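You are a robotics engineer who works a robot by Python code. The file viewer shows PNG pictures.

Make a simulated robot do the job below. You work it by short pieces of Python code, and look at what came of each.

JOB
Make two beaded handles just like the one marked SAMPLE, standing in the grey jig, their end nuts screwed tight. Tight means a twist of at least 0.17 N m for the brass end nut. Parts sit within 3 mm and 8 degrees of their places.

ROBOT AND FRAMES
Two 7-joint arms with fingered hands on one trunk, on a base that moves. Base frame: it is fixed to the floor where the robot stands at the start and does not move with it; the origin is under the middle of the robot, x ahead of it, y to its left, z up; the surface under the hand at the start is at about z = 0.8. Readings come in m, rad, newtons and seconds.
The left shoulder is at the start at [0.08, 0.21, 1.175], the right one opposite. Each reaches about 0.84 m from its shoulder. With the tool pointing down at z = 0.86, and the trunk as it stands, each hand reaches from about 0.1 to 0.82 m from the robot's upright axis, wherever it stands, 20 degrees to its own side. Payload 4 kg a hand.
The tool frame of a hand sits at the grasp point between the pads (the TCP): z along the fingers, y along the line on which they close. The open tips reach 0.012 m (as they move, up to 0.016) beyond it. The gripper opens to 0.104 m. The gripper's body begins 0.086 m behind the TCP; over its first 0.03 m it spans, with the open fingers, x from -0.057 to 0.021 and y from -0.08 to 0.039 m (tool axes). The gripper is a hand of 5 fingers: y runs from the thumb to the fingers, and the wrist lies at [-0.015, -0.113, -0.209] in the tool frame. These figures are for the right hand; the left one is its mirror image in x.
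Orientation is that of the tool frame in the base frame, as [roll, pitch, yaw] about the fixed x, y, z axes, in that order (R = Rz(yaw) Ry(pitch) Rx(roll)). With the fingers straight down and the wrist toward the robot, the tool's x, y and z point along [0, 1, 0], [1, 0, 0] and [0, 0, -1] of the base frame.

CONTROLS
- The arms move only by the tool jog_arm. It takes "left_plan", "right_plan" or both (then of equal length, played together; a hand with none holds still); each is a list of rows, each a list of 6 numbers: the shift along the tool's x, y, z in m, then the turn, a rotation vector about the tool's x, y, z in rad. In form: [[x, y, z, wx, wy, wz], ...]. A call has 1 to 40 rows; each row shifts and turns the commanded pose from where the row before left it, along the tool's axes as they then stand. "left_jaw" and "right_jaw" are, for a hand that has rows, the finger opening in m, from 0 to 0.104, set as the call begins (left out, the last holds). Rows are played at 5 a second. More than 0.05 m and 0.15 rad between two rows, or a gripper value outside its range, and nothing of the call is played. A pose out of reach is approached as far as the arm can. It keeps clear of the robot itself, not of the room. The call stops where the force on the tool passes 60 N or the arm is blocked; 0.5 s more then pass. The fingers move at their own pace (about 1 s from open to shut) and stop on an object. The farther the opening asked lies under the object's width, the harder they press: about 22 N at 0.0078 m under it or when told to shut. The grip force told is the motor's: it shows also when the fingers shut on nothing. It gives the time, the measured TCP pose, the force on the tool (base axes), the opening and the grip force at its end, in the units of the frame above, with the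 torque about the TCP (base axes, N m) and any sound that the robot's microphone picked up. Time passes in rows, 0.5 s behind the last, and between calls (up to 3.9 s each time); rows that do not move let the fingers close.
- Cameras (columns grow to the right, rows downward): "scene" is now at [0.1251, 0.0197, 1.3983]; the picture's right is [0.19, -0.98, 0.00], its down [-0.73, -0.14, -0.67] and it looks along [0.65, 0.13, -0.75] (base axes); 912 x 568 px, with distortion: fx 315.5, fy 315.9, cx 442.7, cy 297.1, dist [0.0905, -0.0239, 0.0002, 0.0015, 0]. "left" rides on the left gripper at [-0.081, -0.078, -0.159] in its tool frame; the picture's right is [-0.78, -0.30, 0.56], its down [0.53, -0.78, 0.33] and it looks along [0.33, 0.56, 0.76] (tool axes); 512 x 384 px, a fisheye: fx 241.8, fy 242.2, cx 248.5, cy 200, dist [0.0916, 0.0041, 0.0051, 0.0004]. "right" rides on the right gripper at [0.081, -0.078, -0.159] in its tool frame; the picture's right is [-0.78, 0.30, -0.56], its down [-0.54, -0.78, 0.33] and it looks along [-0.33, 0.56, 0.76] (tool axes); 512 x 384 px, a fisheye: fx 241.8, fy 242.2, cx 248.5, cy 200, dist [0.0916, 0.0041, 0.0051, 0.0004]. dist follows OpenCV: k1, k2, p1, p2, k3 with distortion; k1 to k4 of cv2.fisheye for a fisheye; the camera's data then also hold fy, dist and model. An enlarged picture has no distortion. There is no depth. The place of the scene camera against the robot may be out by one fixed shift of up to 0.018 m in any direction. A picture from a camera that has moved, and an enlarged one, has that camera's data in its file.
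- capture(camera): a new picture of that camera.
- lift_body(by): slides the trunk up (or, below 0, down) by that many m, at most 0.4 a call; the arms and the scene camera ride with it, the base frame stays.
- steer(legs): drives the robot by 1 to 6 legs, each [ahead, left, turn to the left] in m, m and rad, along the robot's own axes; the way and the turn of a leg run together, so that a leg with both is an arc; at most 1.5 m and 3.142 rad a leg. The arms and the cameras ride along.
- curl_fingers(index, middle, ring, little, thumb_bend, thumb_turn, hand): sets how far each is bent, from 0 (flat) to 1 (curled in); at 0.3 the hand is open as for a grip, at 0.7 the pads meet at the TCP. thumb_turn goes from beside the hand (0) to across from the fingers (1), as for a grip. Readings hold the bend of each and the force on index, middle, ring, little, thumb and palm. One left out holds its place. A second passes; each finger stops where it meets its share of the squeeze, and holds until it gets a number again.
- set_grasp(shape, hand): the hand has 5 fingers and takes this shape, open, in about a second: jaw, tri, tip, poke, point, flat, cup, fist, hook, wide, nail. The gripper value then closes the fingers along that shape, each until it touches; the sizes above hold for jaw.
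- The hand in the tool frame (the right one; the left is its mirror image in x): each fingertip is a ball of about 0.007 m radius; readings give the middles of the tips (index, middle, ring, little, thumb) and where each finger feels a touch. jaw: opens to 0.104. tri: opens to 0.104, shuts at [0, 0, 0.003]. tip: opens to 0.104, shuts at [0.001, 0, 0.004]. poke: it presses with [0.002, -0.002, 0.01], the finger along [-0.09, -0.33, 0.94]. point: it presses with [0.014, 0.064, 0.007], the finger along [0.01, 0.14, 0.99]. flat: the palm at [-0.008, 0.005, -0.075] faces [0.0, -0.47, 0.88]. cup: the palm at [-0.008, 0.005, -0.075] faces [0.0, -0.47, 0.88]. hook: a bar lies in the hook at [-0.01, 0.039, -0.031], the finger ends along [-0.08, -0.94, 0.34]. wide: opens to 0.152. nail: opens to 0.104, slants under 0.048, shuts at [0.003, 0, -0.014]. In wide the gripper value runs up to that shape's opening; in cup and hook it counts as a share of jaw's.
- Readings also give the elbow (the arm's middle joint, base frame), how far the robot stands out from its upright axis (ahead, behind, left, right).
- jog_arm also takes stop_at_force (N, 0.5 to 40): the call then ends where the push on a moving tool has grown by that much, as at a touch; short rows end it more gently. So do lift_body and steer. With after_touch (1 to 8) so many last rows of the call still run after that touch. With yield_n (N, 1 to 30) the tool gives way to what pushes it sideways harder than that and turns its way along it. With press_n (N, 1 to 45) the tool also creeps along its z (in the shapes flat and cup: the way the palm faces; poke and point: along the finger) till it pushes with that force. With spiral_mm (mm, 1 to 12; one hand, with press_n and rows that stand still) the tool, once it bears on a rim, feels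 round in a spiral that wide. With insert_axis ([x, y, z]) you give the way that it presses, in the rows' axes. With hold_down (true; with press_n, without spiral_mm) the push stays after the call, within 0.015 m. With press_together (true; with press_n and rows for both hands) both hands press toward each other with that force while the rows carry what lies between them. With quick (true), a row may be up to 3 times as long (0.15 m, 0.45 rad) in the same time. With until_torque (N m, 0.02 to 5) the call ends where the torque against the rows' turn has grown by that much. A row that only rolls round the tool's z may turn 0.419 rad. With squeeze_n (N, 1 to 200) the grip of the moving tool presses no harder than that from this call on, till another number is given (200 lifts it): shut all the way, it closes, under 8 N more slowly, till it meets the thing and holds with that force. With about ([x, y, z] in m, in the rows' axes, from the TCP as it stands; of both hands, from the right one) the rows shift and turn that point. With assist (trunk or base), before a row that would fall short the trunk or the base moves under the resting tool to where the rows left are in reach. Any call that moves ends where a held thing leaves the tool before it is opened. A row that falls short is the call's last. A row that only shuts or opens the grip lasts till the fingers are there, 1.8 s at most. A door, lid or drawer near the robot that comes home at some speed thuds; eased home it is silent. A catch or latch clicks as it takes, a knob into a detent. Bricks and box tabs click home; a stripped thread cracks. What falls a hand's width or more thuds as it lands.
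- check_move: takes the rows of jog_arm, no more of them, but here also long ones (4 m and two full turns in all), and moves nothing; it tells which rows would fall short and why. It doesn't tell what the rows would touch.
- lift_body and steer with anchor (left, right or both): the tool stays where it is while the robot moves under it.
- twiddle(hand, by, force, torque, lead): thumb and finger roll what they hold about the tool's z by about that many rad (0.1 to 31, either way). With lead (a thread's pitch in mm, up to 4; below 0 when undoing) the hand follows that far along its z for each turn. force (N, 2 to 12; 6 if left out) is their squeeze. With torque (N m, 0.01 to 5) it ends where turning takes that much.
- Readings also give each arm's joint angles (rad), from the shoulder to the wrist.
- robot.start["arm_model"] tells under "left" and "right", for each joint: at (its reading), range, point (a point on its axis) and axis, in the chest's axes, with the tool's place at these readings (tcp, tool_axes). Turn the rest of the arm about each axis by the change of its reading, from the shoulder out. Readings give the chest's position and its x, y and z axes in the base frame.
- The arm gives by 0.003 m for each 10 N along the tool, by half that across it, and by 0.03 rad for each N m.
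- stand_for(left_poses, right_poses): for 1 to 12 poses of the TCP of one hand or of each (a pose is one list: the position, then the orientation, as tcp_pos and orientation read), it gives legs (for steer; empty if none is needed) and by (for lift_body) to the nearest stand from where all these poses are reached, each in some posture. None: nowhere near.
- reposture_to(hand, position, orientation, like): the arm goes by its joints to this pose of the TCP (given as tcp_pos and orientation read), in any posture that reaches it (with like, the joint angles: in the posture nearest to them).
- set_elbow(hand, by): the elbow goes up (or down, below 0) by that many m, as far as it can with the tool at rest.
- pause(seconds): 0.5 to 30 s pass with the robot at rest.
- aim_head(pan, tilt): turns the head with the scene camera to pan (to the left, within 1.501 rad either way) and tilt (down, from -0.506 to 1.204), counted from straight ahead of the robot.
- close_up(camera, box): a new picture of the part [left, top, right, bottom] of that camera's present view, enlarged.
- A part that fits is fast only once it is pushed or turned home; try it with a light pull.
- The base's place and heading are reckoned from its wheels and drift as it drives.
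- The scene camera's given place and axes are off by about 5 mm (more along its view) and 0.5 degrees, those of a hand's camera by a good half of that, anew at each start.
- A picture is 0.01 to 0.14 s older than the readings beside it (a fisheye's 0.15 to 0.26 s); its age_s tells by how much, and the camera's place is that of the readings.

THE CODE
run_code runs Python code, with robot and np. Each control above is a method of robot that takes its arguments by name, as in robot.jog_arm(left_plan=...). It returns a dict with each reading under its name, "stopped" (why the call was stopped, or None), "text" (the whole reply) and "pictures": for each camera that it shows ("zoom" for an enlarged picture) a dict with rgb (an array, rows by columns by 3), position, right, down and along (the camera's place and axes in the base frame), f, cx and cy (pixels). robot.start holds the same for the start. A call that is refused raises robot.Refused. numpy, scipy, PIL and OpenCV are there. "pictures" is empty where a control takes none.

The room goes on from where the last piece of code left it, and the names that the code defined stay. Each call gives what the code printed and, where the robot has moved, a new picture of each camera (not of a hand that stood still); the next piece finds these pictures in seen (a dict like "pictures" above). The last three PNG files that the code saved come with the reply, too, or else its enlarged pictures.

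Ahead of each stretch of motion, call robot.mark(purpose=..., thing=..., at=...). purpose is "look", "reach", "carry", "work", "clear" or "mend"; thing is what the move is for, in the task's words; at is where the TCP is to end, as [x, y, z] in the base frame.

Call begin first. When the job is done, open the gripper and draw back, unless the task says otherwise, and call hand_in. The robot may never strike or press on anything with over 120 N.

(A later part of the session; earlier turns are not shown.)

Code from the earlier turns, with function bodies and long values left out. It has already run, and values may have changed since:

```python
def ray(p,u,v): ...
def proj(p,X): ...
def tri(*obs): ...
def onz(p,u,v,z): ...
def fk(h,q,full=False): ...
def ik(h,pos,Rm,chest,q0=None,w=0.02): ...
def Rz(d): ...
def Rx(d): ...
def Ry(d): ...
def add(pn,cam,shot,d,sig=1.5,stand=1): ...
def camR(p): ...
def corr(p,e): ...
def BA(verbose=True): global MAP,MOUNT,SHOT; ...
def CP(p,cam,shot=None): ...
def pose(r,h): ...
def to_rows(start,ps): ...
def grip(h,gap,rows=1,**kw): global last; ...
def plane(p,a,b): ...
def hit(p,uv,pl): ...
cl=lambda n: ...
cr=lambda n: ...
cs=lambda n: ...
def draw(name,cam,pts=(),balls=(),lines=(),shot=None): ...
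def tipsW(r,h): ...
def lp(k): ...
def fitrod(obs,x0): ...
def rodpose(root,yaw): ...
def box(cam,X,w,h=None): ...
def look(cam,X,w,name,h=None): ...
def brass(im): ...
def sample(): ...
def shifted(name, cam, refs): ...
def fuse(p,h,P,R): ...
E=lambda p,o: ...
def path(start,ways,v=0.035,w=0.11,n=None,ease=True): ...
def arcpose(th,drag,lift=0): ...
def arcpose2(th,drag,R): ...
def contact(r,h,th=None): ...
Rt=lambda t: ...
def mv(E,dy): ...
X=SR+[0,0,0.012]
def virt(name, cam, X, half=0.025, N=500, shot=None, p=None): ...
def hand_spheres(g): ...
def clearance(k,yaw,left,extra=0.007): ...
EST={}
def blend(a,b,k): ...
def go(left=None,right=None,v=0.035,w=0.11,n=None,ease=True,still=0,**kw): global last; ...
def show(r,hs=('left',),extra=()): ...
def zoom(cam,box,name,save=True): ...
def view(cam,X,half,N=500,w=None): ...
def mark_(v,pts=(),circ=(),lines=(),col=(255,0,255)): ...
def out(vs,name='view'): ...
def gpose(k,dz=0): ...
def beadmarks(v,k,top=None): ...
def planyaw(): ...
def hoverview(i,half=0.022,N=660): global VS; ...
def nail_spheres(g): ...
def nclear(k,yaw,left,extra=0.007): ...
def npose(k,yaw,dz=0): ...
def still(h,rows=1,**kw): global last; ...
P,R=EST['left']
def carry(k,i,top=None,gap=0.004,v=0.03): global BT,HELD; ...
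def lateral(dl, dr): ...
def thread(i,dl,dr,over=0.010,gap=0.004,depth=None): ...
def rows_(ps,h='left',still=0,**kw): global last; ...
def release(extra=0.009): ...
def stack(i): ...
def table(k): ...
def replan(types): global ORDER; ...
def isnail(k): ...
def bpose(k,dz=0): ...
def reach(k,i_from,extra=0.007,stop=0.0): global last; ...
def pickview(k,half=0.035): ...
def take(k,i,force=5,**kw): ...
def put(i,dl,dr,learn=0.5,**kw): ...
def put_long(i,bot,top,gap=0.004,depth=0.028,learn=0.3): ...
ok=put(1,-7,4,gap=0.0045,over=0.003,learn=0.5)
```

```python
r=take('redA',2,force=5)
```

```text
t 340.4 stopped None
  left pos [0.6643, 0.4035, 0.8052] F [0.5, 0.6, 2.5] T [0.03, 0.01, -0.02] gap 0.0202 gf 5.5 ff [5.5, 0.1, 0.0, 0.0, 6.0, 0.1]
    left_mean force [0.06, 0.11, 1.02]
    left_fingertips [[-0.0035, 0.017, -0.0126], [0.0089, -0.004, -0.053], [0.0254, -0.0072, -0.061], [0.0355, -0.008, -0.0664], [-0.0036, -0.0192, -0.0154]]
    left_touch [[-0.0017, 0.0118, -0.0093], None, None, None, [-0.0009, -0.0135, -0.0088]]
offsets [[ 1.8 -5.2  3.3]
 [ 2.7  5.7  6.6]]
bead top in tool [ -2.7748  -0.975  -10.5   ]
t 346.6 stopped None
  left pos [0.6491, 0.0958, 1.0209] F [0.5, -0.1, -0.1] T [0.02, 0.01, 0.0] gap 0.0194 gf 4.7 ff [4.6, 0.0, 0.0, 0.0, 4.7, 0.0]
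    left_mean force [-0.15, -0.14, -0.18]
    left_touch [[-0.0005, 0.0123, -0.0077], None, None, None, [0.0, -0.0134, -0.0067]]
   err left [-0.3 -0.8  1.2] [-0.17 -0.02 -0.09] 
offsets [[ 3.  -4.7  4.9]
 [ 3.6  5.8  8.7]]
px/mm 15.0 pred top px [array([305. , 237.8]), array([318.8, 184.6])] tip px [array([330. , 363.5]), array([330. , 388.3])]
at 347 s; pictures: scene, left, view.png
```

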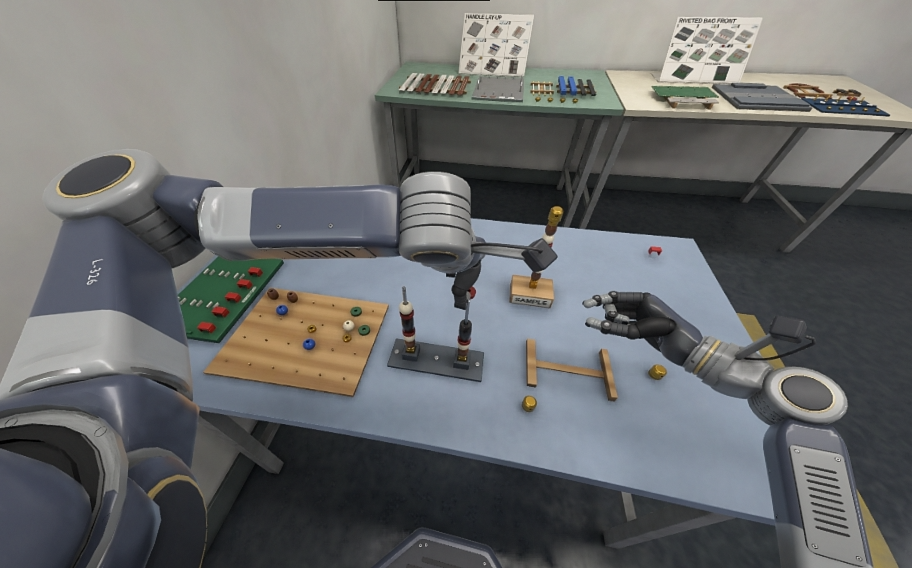

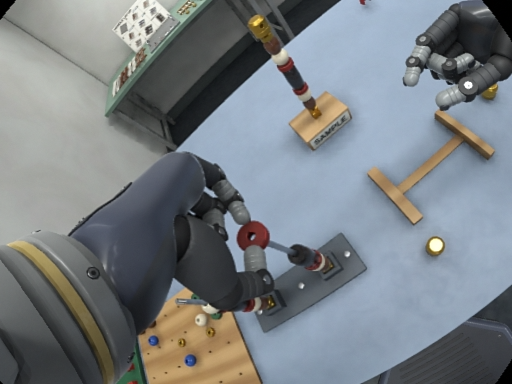

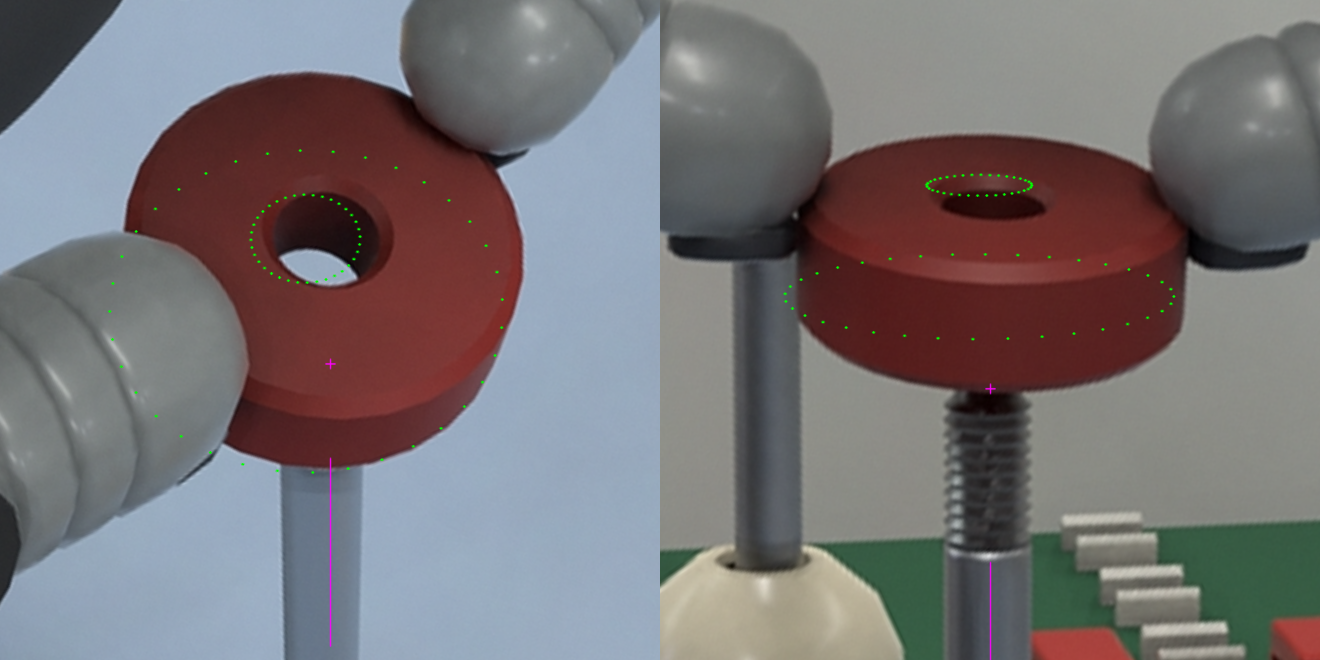

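```python
ok=put(2,-6,2,gap=0.0045,over=0.008,learn=0.4); print(ok)
```

```text
offset mm [0.2371 0.7001 0.    ]
t 348.2 stopped None
  left pos [0.6492, 0.0966, 0.9997] F [-0.3, 0.4, 0.6] T [-0.01, -0.03, 0.04] gap 0.0195 gf 4.7 ff [5.4, 0.0, 0.1, 0.1, 5.4, 0.0]
    left_touch [[-0.0001, 0.0116, -0.0084], None, None, None, [-0.0006, -0.014, -0.0074]]
   err [0.1 0.9 0.2] 
offsets [[ 2.5 -5.   5.5]
 [ 2.   5.1  6.5]]
t 349.5 stopped None
  left pos [0.649, 0.0966, 0.9998] F [1.3, 0.3, 0.6] T [0.01, -0.01, 0.0] gap 0.0349 gf 0.0 ff [0.0, 0.1, 0.1, 0.0, 0.1, 0.0]
    left_mean force [0.01, -0.08, 0.08]
    left_fingertips [[-0.002, 0.0243, -0.0142], [0.0091, -0.0031, -0.0484], [0.0249, -0.0056, -0.0577], [0.0372, -0.0084, -0.0635], [-0.0019, -0.0259, -0.0146]]
True
at 349 s; pictures: scene, left, threaded.png
```

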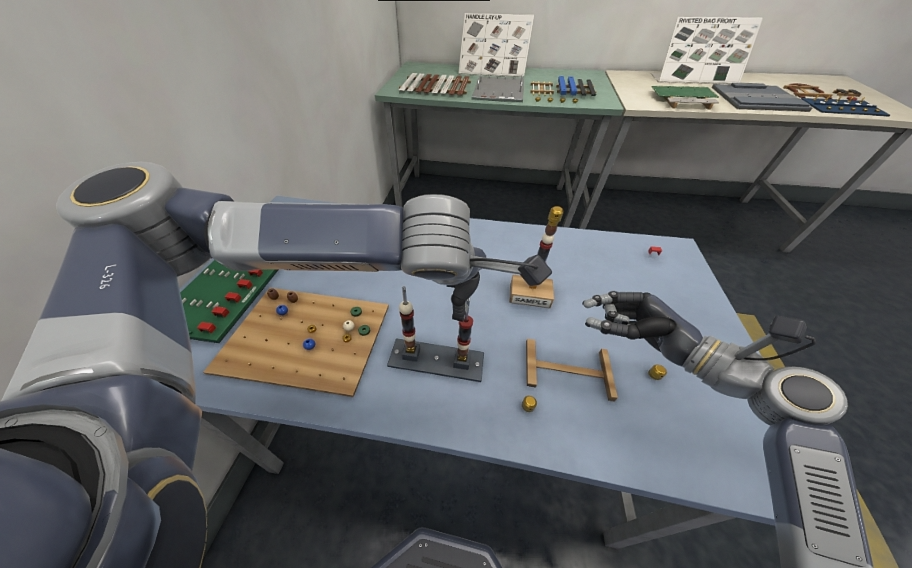

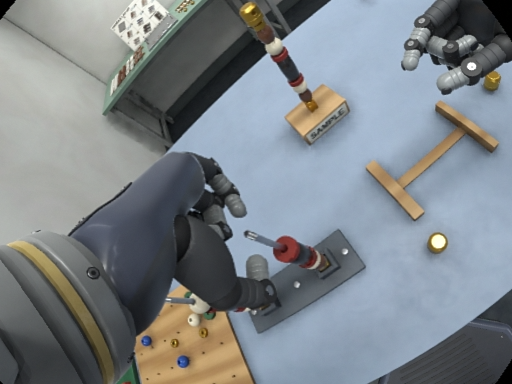

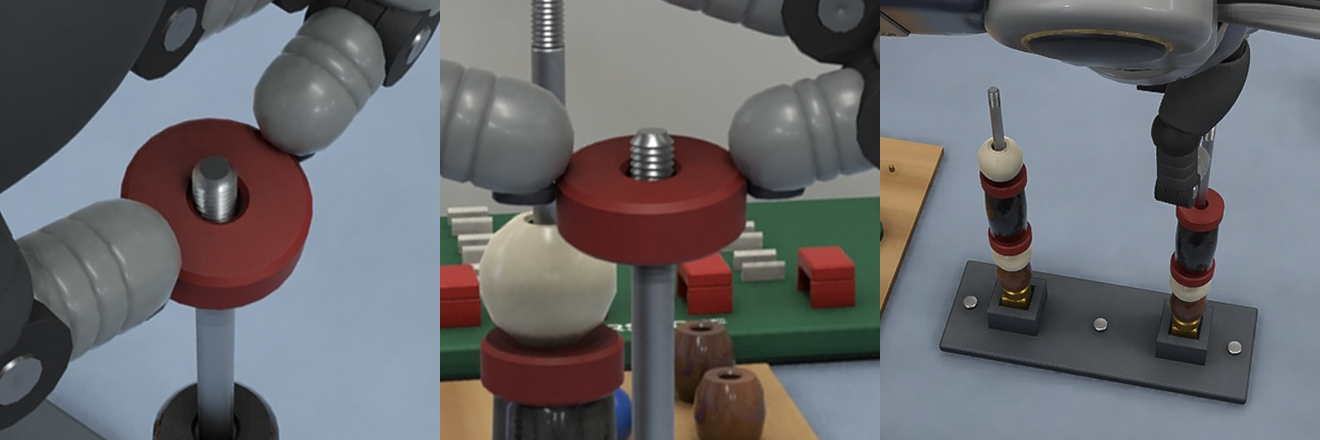

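```python
r=reach('whiteB',2); vs=pickview('whiteB')
```

```text
t 352.6 stopped None
  left pos [0.6698, 0.3147, 0.9711] F [-0.5, -0.6, 0.0] T [-0.02, -0.02, 0.03] gap 0.0349 gf 0.1 ff [0.1, 0.1, 0.0, 0.0, 0.0, 0.0]
   err left [-0.5 -1.   1.1] [ 0.12 -0.01  0.09] 
t 356.6 stopped None
  left pos [0.6819, 0.3589, 0.8221] F [0.1, 0.3, 0.2] T [0.01, 0.03, 0.03] gap 0.0337 gf 0.0 ff [0.0, 0.0, 0.1, 0.0, 0.1, 0.1]
   err left [ 0.2 -0.6 -0.7] [ 0.04  0.15 -0.11]
at 357 s; pictures: scene, left, view.png
```

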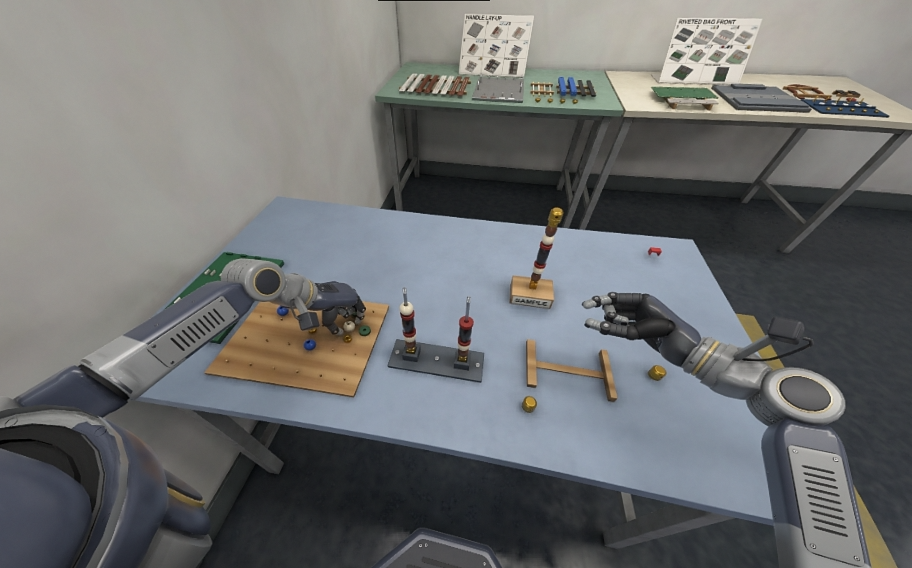

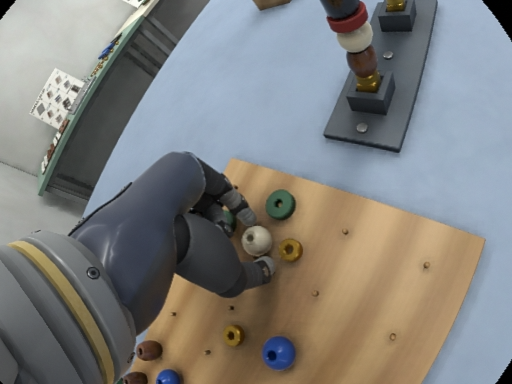

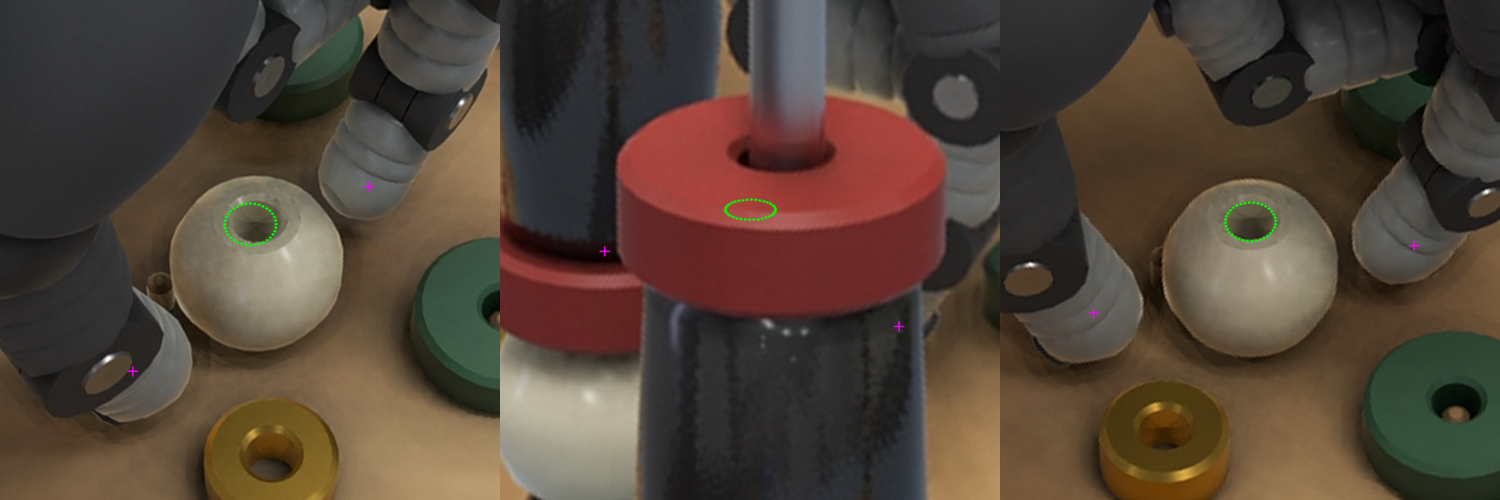

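```python
pg=tri([vs[0],vs[2]],[(158,280),(1157-1000,256)]) if False else None
X=onz(vs[0],(158,281),0.8133); P,R=EST['left']; print('peg in tool',R.T@(np.array(X)-P)*1000)
r=take('whiteB',2,force=5.5)
```

```text
Traceback (most recent call last):
  File "code125", line 2, in <module>
    X=onz(vs[0],(158,281),0.8133); P,R=EST['left']; print('peg in tool',R.T@(np.array(X)-P)*1000)
TypeError: onz() missing 1 required positional argument: 'z'
at 357 s; pictures: none, as the robot has not moved
```

```python
X=onz(vs[0],158,281,0.8133); P,R=EST['left']; pt=R.T@(np.array(X)-P)*1000; print('peg in tool',pt)
if abs(pt[0])>6.5: r=take('whiteB',2,force=5.5)
```

```text
peg in tool [10.802  -8.8181  9.2936]
t 357.9 stopped None
  left pos [0.682, 0.3588, 0.8223] F [0.3, 0.1, 0.3] T [0.0, -0.01, 0.0] gap 0.0243 gf 6.0 ff [4.0, 0.0, 0.1, 0.0, 4.1, 0.0]
    left_mean force [-0.09, 0.01, 0.03]
    left_fingertips [[-0.001, 0.018, 0.0034], [0.0091, -0.0036, -0.0508], [0.0249, -0.0067, -0.0589], [0.0366, -0.0082, -0.0644], [-0.0003, -0.0186, 0.0019]]
    left_touch [[-0.0012, 0.0127, 0.0028], None, None, None, [-0.0002, -0.0127, 0.0022]]
offsets [[-0.2 -5.3 -0.6]
 [ 0.1  5.9  0.3]]
bead top in tool [ 0.1198 -0.15   -7.0376]
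t 363.7 stopped None
  left pos [0.6484, 0.0937, 1.0365] F [-0.3, 0.2, -1.0] T [-0.02, -0.01, 0.0] gap 0.0242 gf 5.9 ff [4.0, 0.0, 0.0, 0.0, 4.0, 0.1]
    left_mean force [-0.14, -0.19, 0.01]
    left_touch [[-0.0014, 0.0128, 0.0033], None, None, None, [0.0, -0.011, 0.0014]]
   err left [0.2 0.2 0.6] [-0.31 -0.24  0.14] 
offsets [[-1.6 -5.1 -0.9]
 [ 1.   6.  -0.6]]
px/mm 13.524590163934427 pred top px [array([307.2, 196.1]), array([320.3, 115.9])] tip px [array([330. , 404.9]), array([330. , 466.8])]
at 364 s; pictures: scene, left, view.png
```

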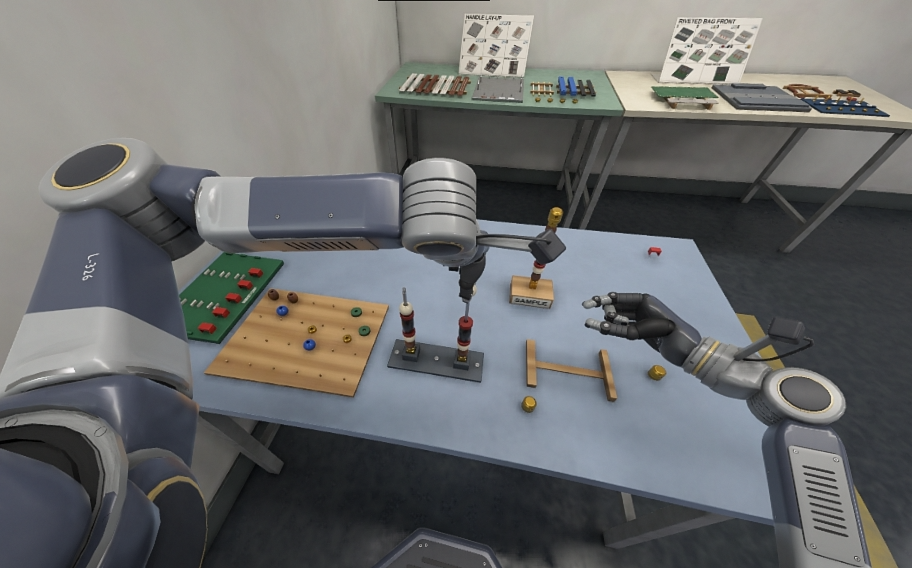

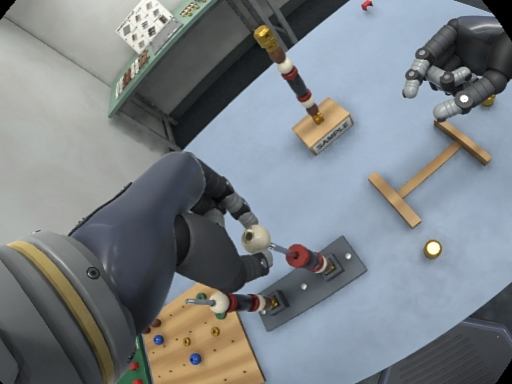

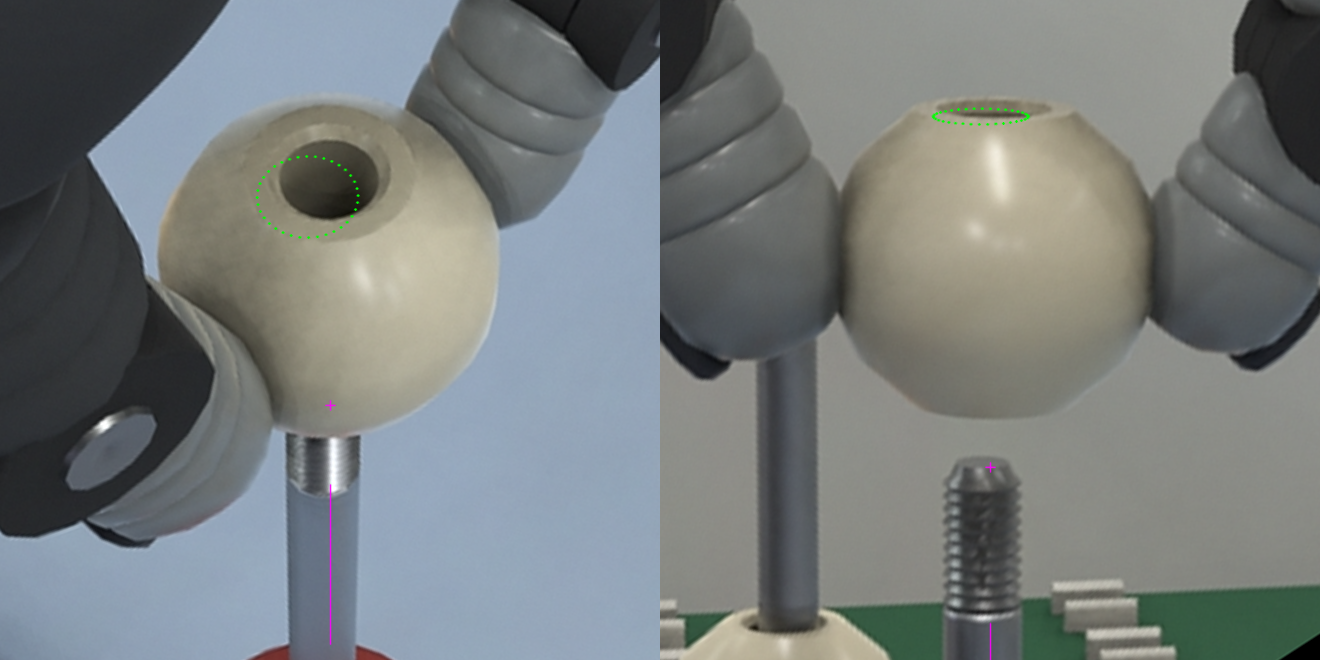

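```python
ok=put(2,6,12,gap=0.0043,over=0.003,learn=0.4); print(ok)
```

```text
offset mm [0.9237 0.146  0.    ]
t 365.5 stopped None
  left pos [0.647, 0.0933, 1.0079] F [-0.1, 0.1, -0.3] T [-0.02, 0.01, 0.01] gap 0.023 gf 5.5 ff [3.9, 0.0, 0.0, 0.1, 3.8, 0.0]
    left_touch [[-0.0003, 0.0128, 0.0036], None, None, None, [0.0006, -0.0107, 0.0025]]
   err [-0.4 -0.1 -0.1] 
offsets [[-0.3 -4.7  0.3]
 [-1.2  6.9 -1.4]]
t 366.8 stopped None
  left pos [0.6471, 0.0932, 1.008] F [0.0, -1.4, 0.4] T [-0.02, 0.0, -0.02] gap 0.034 gf 0.2 ff [0.1, 0.0, 0.0, 0.1, 0.0, 0.0]
    left_mean force [0.28, 0.15, -0.06]
    left_fingertips [[-0.0014, 0.0231, 0.0047], [0.0074, -0.0025, -0.0503], [0.0256, -0.0053, -0.0585], [0.0369, -0.0064, -0.0639], [-0.0001, -0.023, 0.0033]]
True
at 367 s; pictures: scene, left, threaded.png
```

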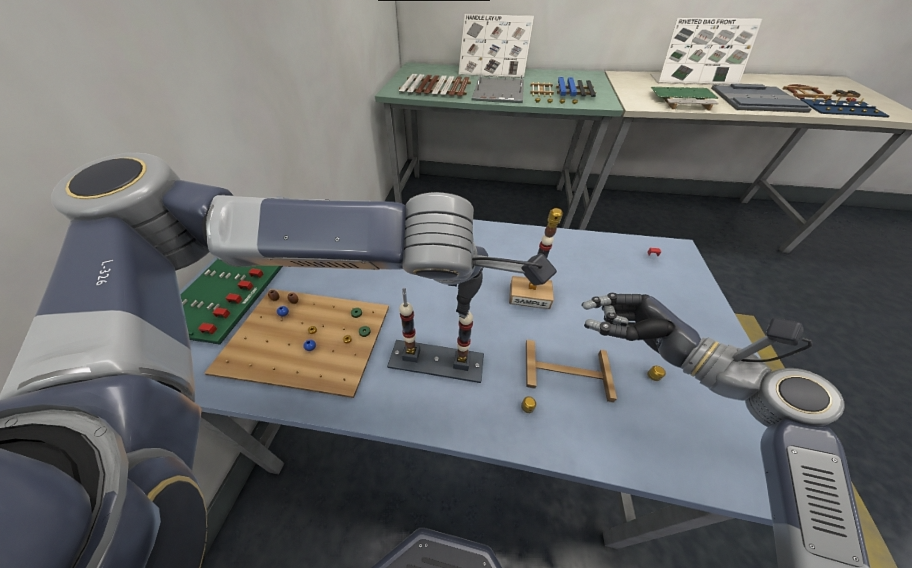

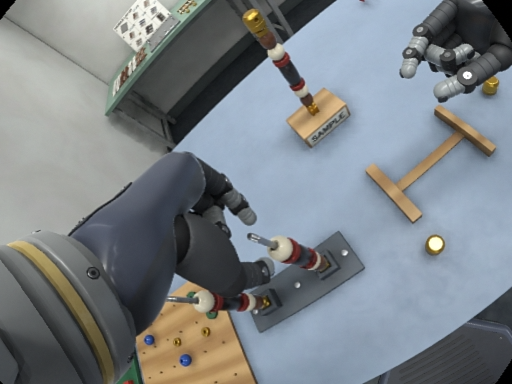

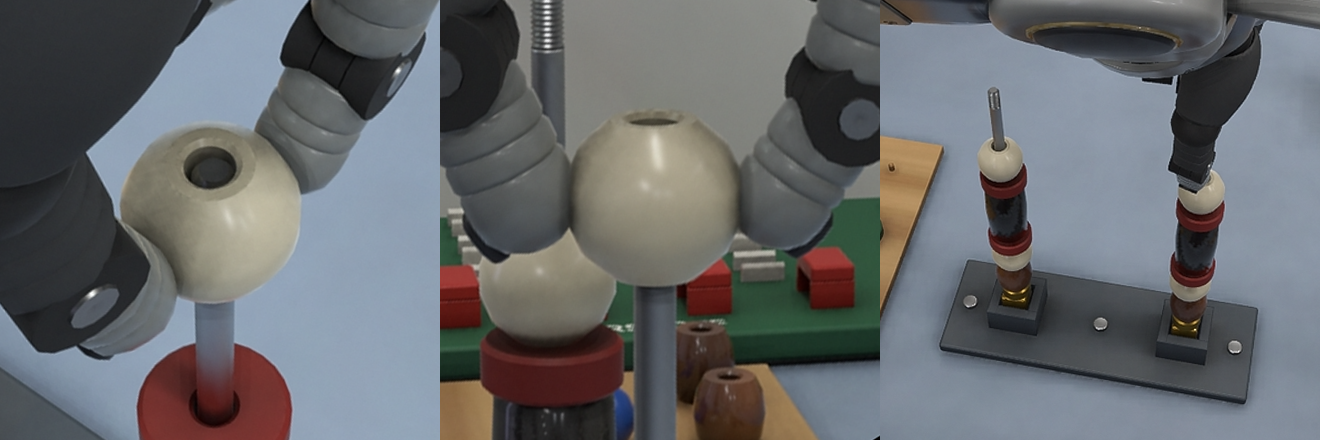

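```python
r=reach('brown1',2); vs=pickview('brown1')
```

```text
t 373.4 stopped None
  left pos [0.7344, 0.5747, 0.8268] F [-0.1, -0.1, -0.1] T [0.0, 0.01, -0.02] gap 0.0288 gf 0.0 ff [0.0, 0.0, 0.1, 0.0, 0.0, 0.0]
   err left [0.8 1.4 0.8] [0.06 0.02 0.21]
at 373 s; pictures: scene, left, view.png
```

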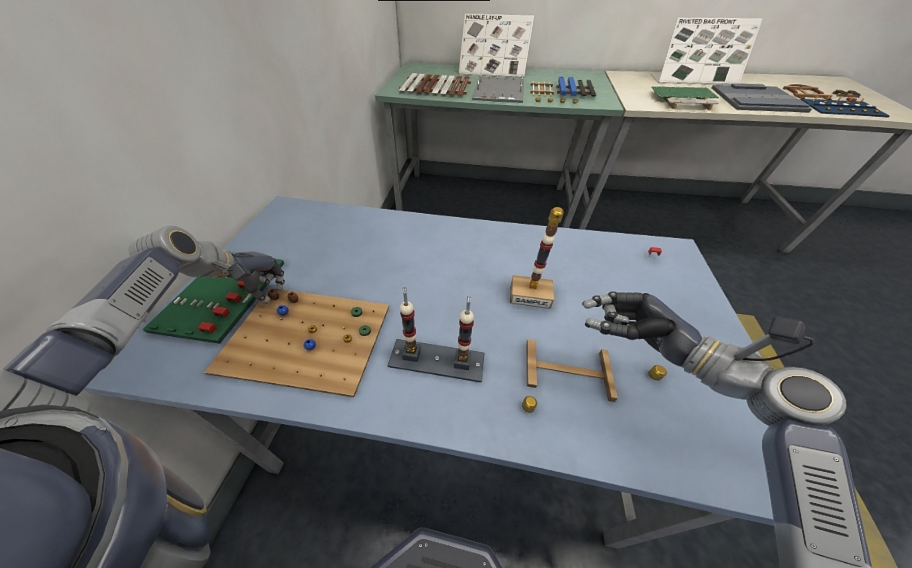

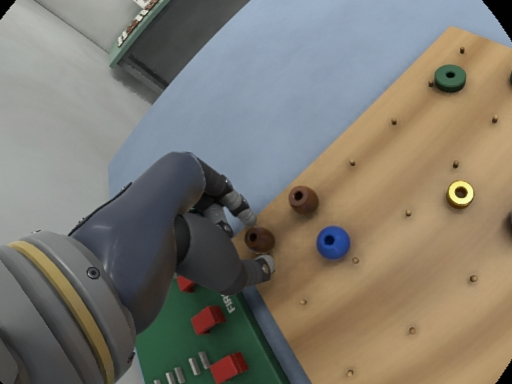

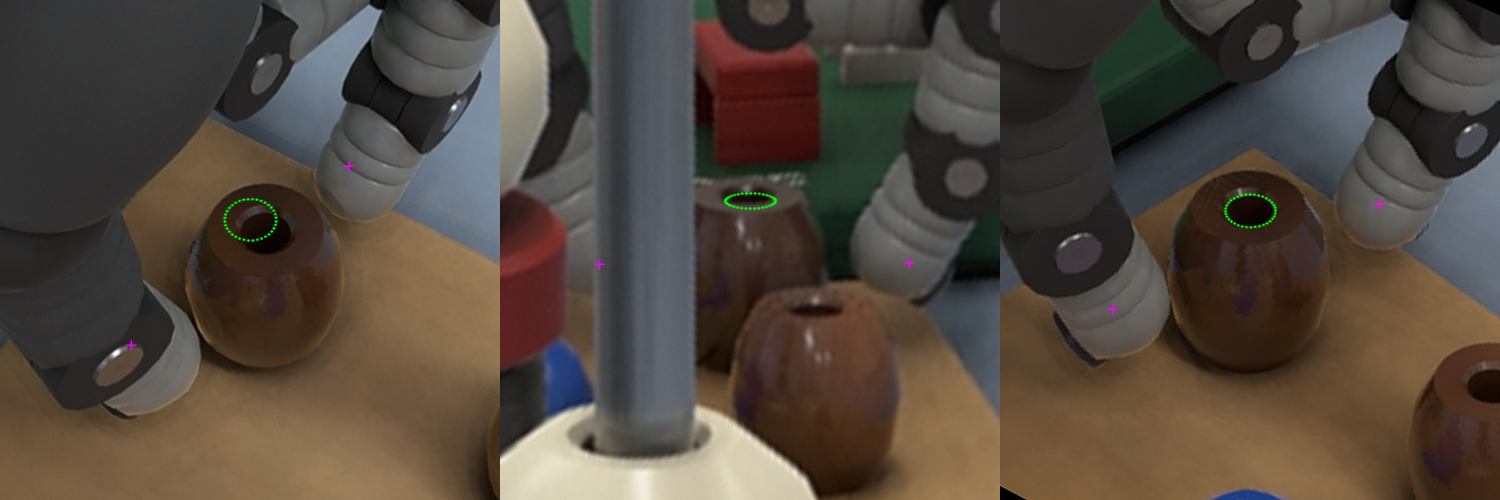

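```python
r=take('brown1',1,force=6)
```

```text
t 374.9 stopped None
  left pos [0.7343, 0.5747, 0.8267] F [0.3, -0.3, 0.0] T [0.0, 0.02, 0.02] gap 0.018 gf 6.2 ff [5.1, 0.0, 0.0, 0.0, 5.2, 0.0]
    left_mean force [-0.03, 0.06, 0.09]
    left_fingertips [[0.0003, 0.0154, 0.0047], [0.0087, -0.0031, -0.0542], [0.025, -0.0071, -0.062], [0.0365, -0.0082, -0.0678], [0.0002, -0.0169, 0.0031]]
    left_touch [[-0.0002, 0.0109, 0.0044], None, None, None, [0.0016, -0.0121, 0.0039]]
offsets [[-0.5 -4.5 -0.3]
 [ 1.4  4.8  0.8]]
bead top in tool [-0.4442 -0.675  -6.9862]
t 381.3 stopped None
  left pos [0.6456, 0.2042, 1.0403] F [-0.2, 0.1, -1.1] T [0.01, 0.0, 0.0] gap 0.0169 gf 6.2 ff [5.2, 0.0, 0.0, 0.1, 5.3, 0.1]
    left_mean force [-0.04, 0.11, 0.06]
    left_touch [[0.0001, 0.0102, 0.0046], None, None, None, [-0.0004, -0.0106, 0.0041]]
   err left [ 0.2 -0.   0.4] [0.29 0.07 0.2 ] 
offsets [[-0.4 -5.9  0.5]
 [-0.5  6.2  1.5]]
px/mm 12.619502868068833 pred top px [array([311.8, 196.3]), array([320.4, 109.3])] tip px [array([330. , 410.7]), array([330. , 480.9])]
at 381 s; pictures: scene, left, view.png
```

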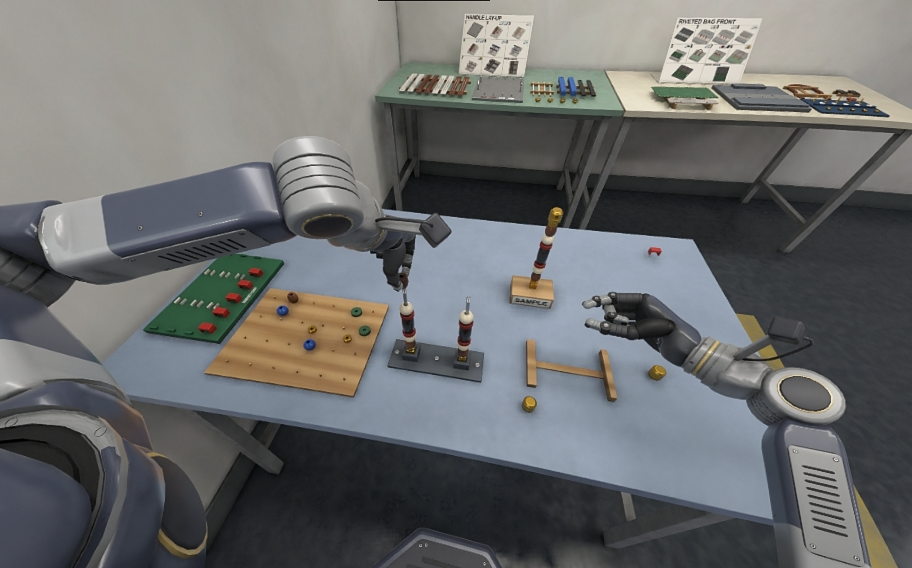

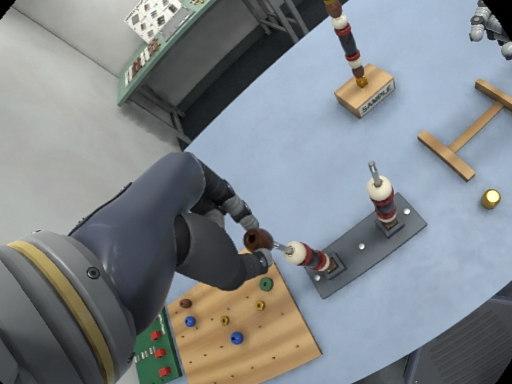

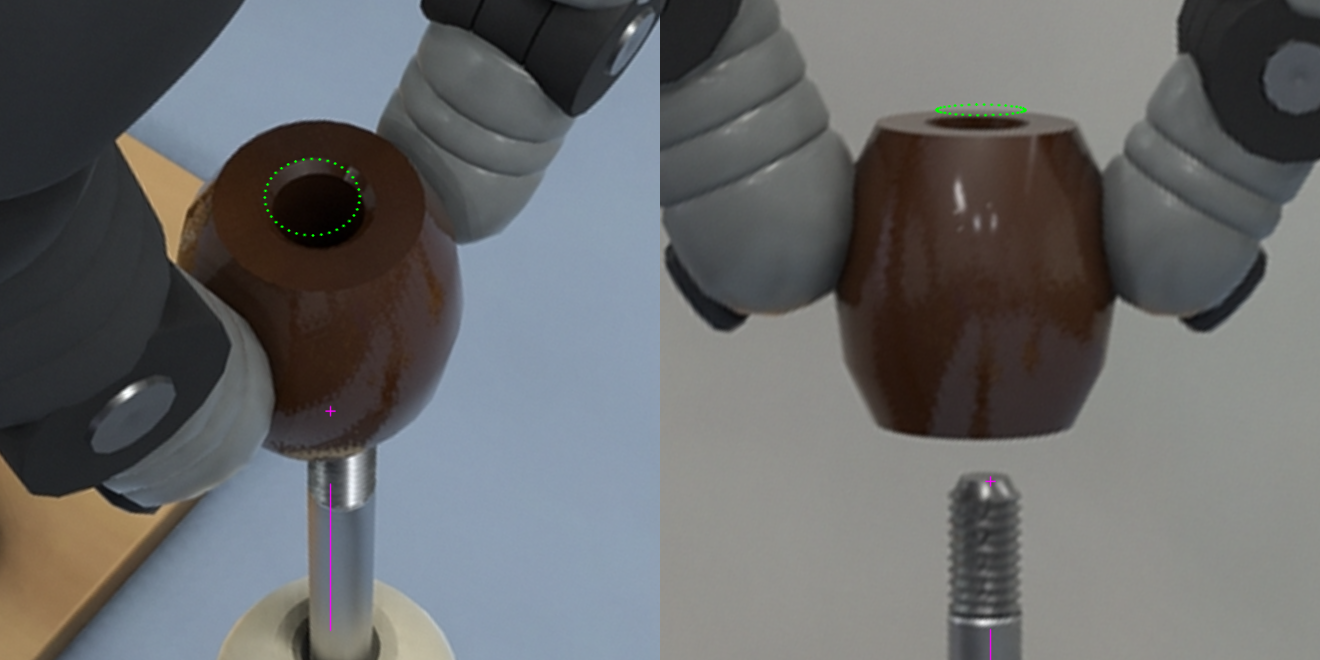

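```python
ok=put(1,-21,-9,gap=0.0035,over=0.003,learn=0.4); print(ok)
```

```text
offset mm [-0.5318  1.8154  0.    ]
t 383.3 stopped None
  left pos [0.6451, 0.2032, 1.0095] F [-0.1, -0.2, 0.0] T [0.0, -0.04, 0.01] gap 0.0169 gf 6.0 ff [5.3, 0.1, 0.0, 0.0, 5.3, 0.0]
    left_touch [[-0.0002, 0.011, 0.0054], None, None, None, [-0.0005, -0.011, 0.0036]]
   err [-0.9  0.8  0.3] 
offsets [[-0.7 -5.1  1.3]
 [-0.6  5.8  1. ]]
t 384.8 stopped None
  left pos [0.6447, 0.2046, 1.0096] F [-0.3, 0.5, -0.3] T [0.01, -0.05, 0.03] gap 0.0308 gf 0.0 ff [0.0, 0.0, 0.0, 0.0, 0.0, 0.0]
    left_mean force [0.07, -0.06, 0.0]
    left_fingertips [[-0.0002, 0.0233, 0.0038], [0.0092, -0.0031, -0.0491], [0.0248, -0.0083, -0.057], [0.0358, -0.0083, -0.0627], [0.0001, -0.0228, 0.0034]]
True
at 385 s; pictures: scene, left, threaded.png
```

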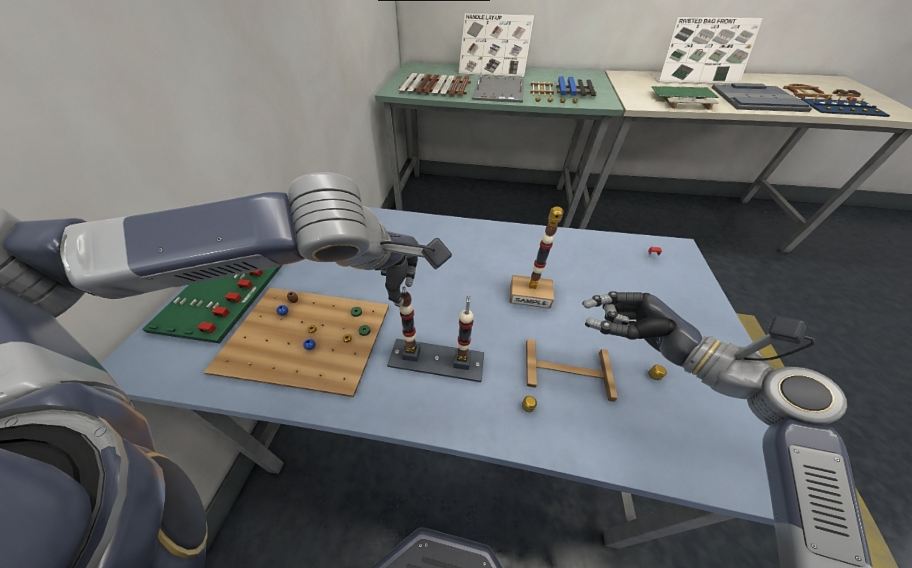

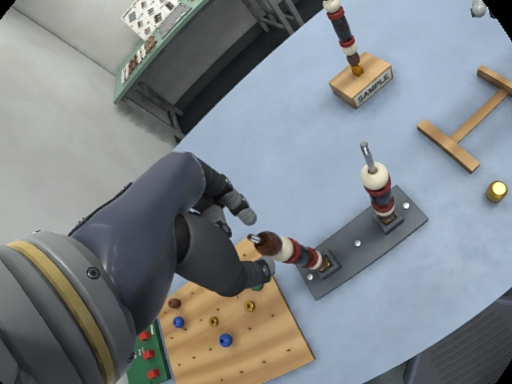

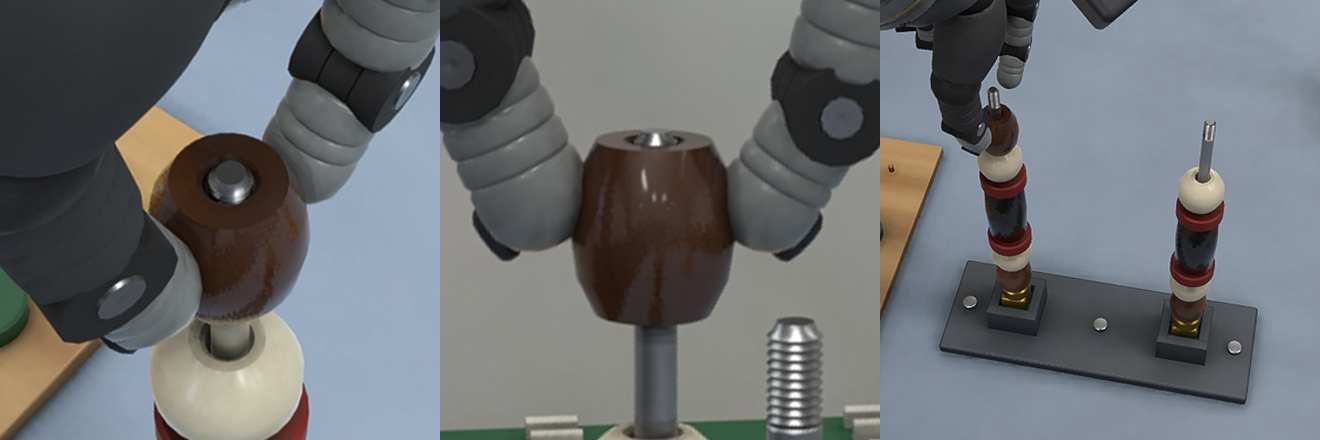

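```python
r=reach('brown2',1); vs=pickview('brown2')
```

```text
t 390.5 stopped None
  left pos [0.7337, 0.524, 0.8267] F [-0.2, -0.4, -0.4] T [0.02, 0.02, -0.01] gap 0.0308 gf 0.1 ff [0.0, 0.0, 0.1, 0.0, 0.0, 0.0]
   err left [-0.4 -0.2  0.7] [-0.09 -0.3  -0.18]
at 391 s; pictures: scene, left, view.png
```

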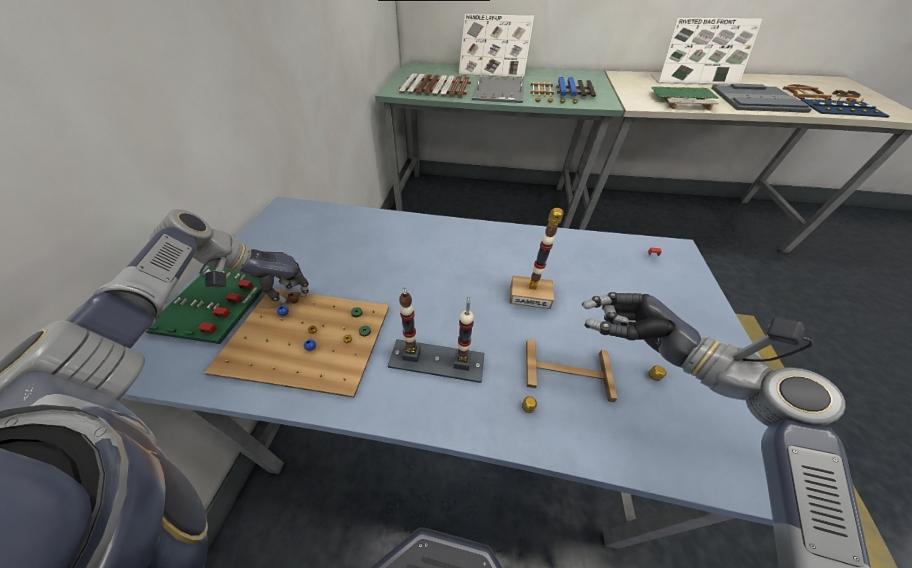

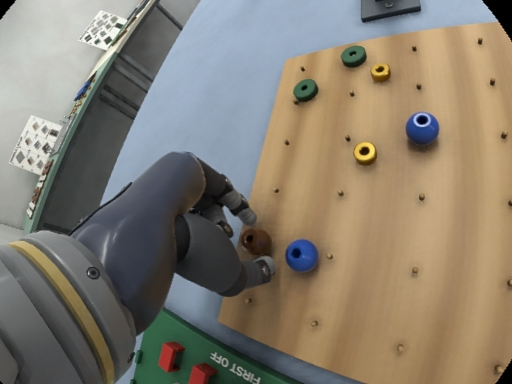

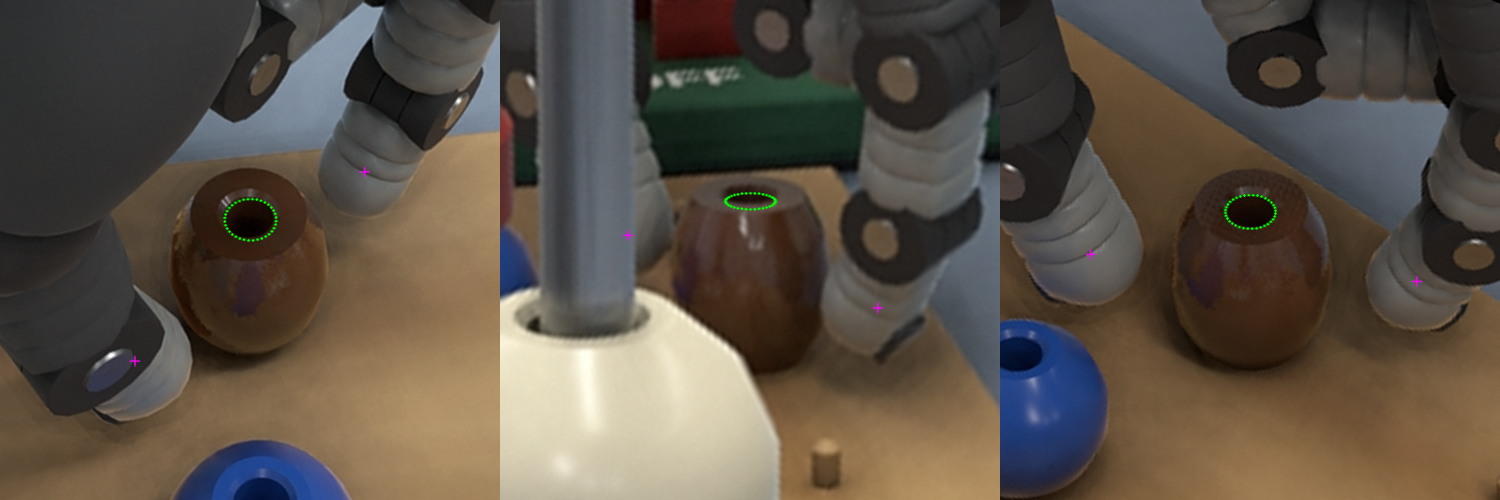

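```python
r=take('brown2',2,force=6)
```

```text
t 392.0 stopped None
  left pos [0.7337, 0.524, 0.8268] F [-0.3, -1.6, -0.1] T [0.01, -0.05, 0.0] gap 0.0169 gf 6.3 ff [5.1, 0.0, 0.1, 0.0, 5.6, 0.0]
    left_mean force [-0.03, -0.01, 0.29]
    left_fingertips [[-0.0003, 0.0155, 0.0043], [0.0082, -0.0031, -0.0543], [0.0256, -0.0071, -0.0618], [0.0363, -0.0084, -0.0673], [-0.0003, -0.0177, 0.003]]
    left_touch [[0.0005, 0.0098, 0.0052], None, None, None, [0.0002, -0.012, 0.004]]
offsets [[ 0.8 -5.7  0.9]
 [ 0.5  5.7  1. ]]
bead top in tool [ 0.1374 -1.1    -6.9935]
t 399.2 stopped None
  left pos [0.6485, 0.0931, 1.0399] F [-0.3, 1.2, -0.5] T [0.02, 0.0, -0.02] gap 0.0169 gf 6.2 ff [5.2, 0.0, 0.1, 0.0, 5.2, 0.0]
    left_mean force [0.14, 0.1, -0.13]
    left_touch [[0.0008, 0.0101, 0.005], None, None, None, [-0.0002, -0.0126, 0.0045]]
   err left [-0.3 -0.2  0.4] [ 0.07  0.09 -0.2 ] 
offsets [[ 1.1 -5.4  0.7]
 [ 0.2  3.9  0.7]]
px/mm 12.619502868068833 pred top px [array([306.4, 197.9]), array([315. , 109.3])] tip px [array([330. , 410.4]), array([330. , 479.2])]
at 399 s; pictures: scene, left, view.png
```

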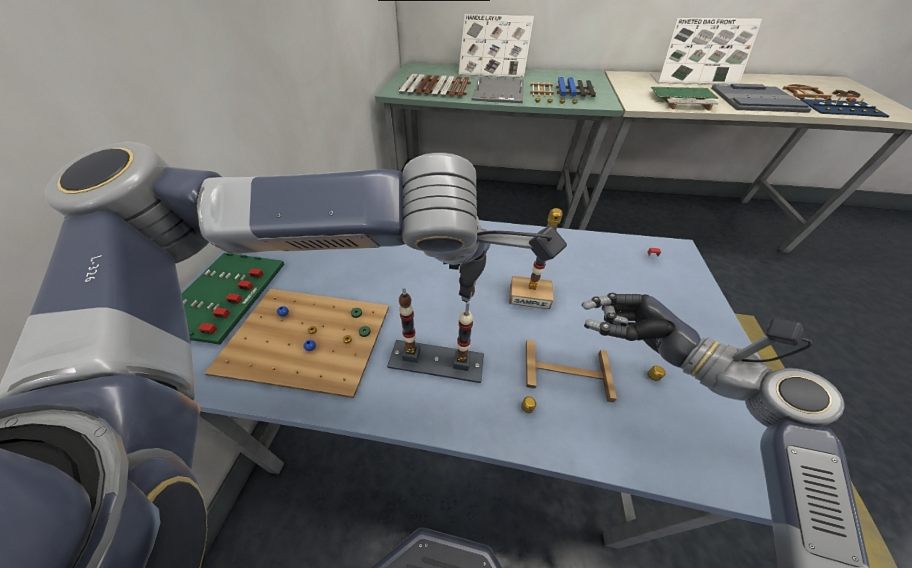

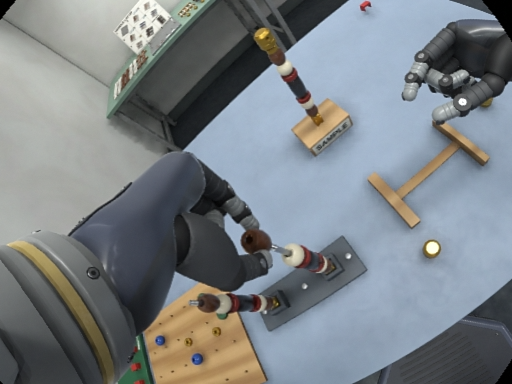

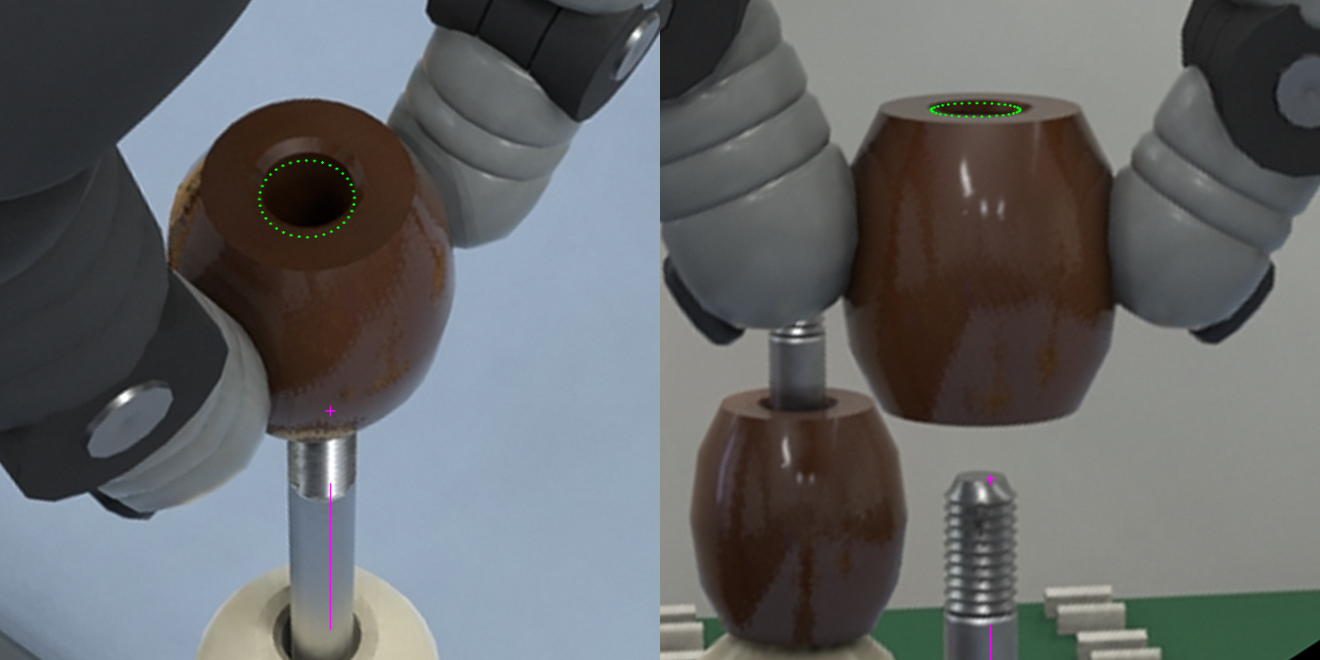

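```python
ok=put(2,-10,0,gap=0.005,over=0.003,learn=0.4); print(ok)
```

```text
offset mm [0.178  1.2146 0.    ]
t 401.2 stopped None
  left pos [0.6495, 0.0927, 1.0065] F [0.5, 0.1, 0.2] T [0.0, 0.0, 0.02] gap 0.0169 gf 5.8 ff [5.2, 0.0, 0.1, 0.0, 5.3, 0.0]
    left_touch [[0.0002, 0.0101, 0.0048], None, None, None, [-0.0001, -0.0118, 0.0031]]
   err [ 1.   0.6 -0.8] 
offsets [[ 0.5 -5.4  0.5]
 [ 0.3  4.7 -0.7]]
t 402.7 stopped None
  left pos [0.6495, 0.0927, 1.0065] F [0.2, 0.0, 0.3] T [-0.02, 0.02, -0.01] gap 0.0299 gf 0.1 ff [0.0, 0.1, 0.0, 0.1, 0.0, 0.0]
    left_mean force [0.01, 0.03, -0.13]
    left_fingertips [[0.0005, 0.023, 0.0047], [0.0094, -0.0045, -0.0474], [0.0252, -0.0063, -0.0568], [0.0375, -0.0081, -0.063], [0.0005, -0.0245, 0.003]]
True
at 403 s; pictures: scene, left, threaded.png
```

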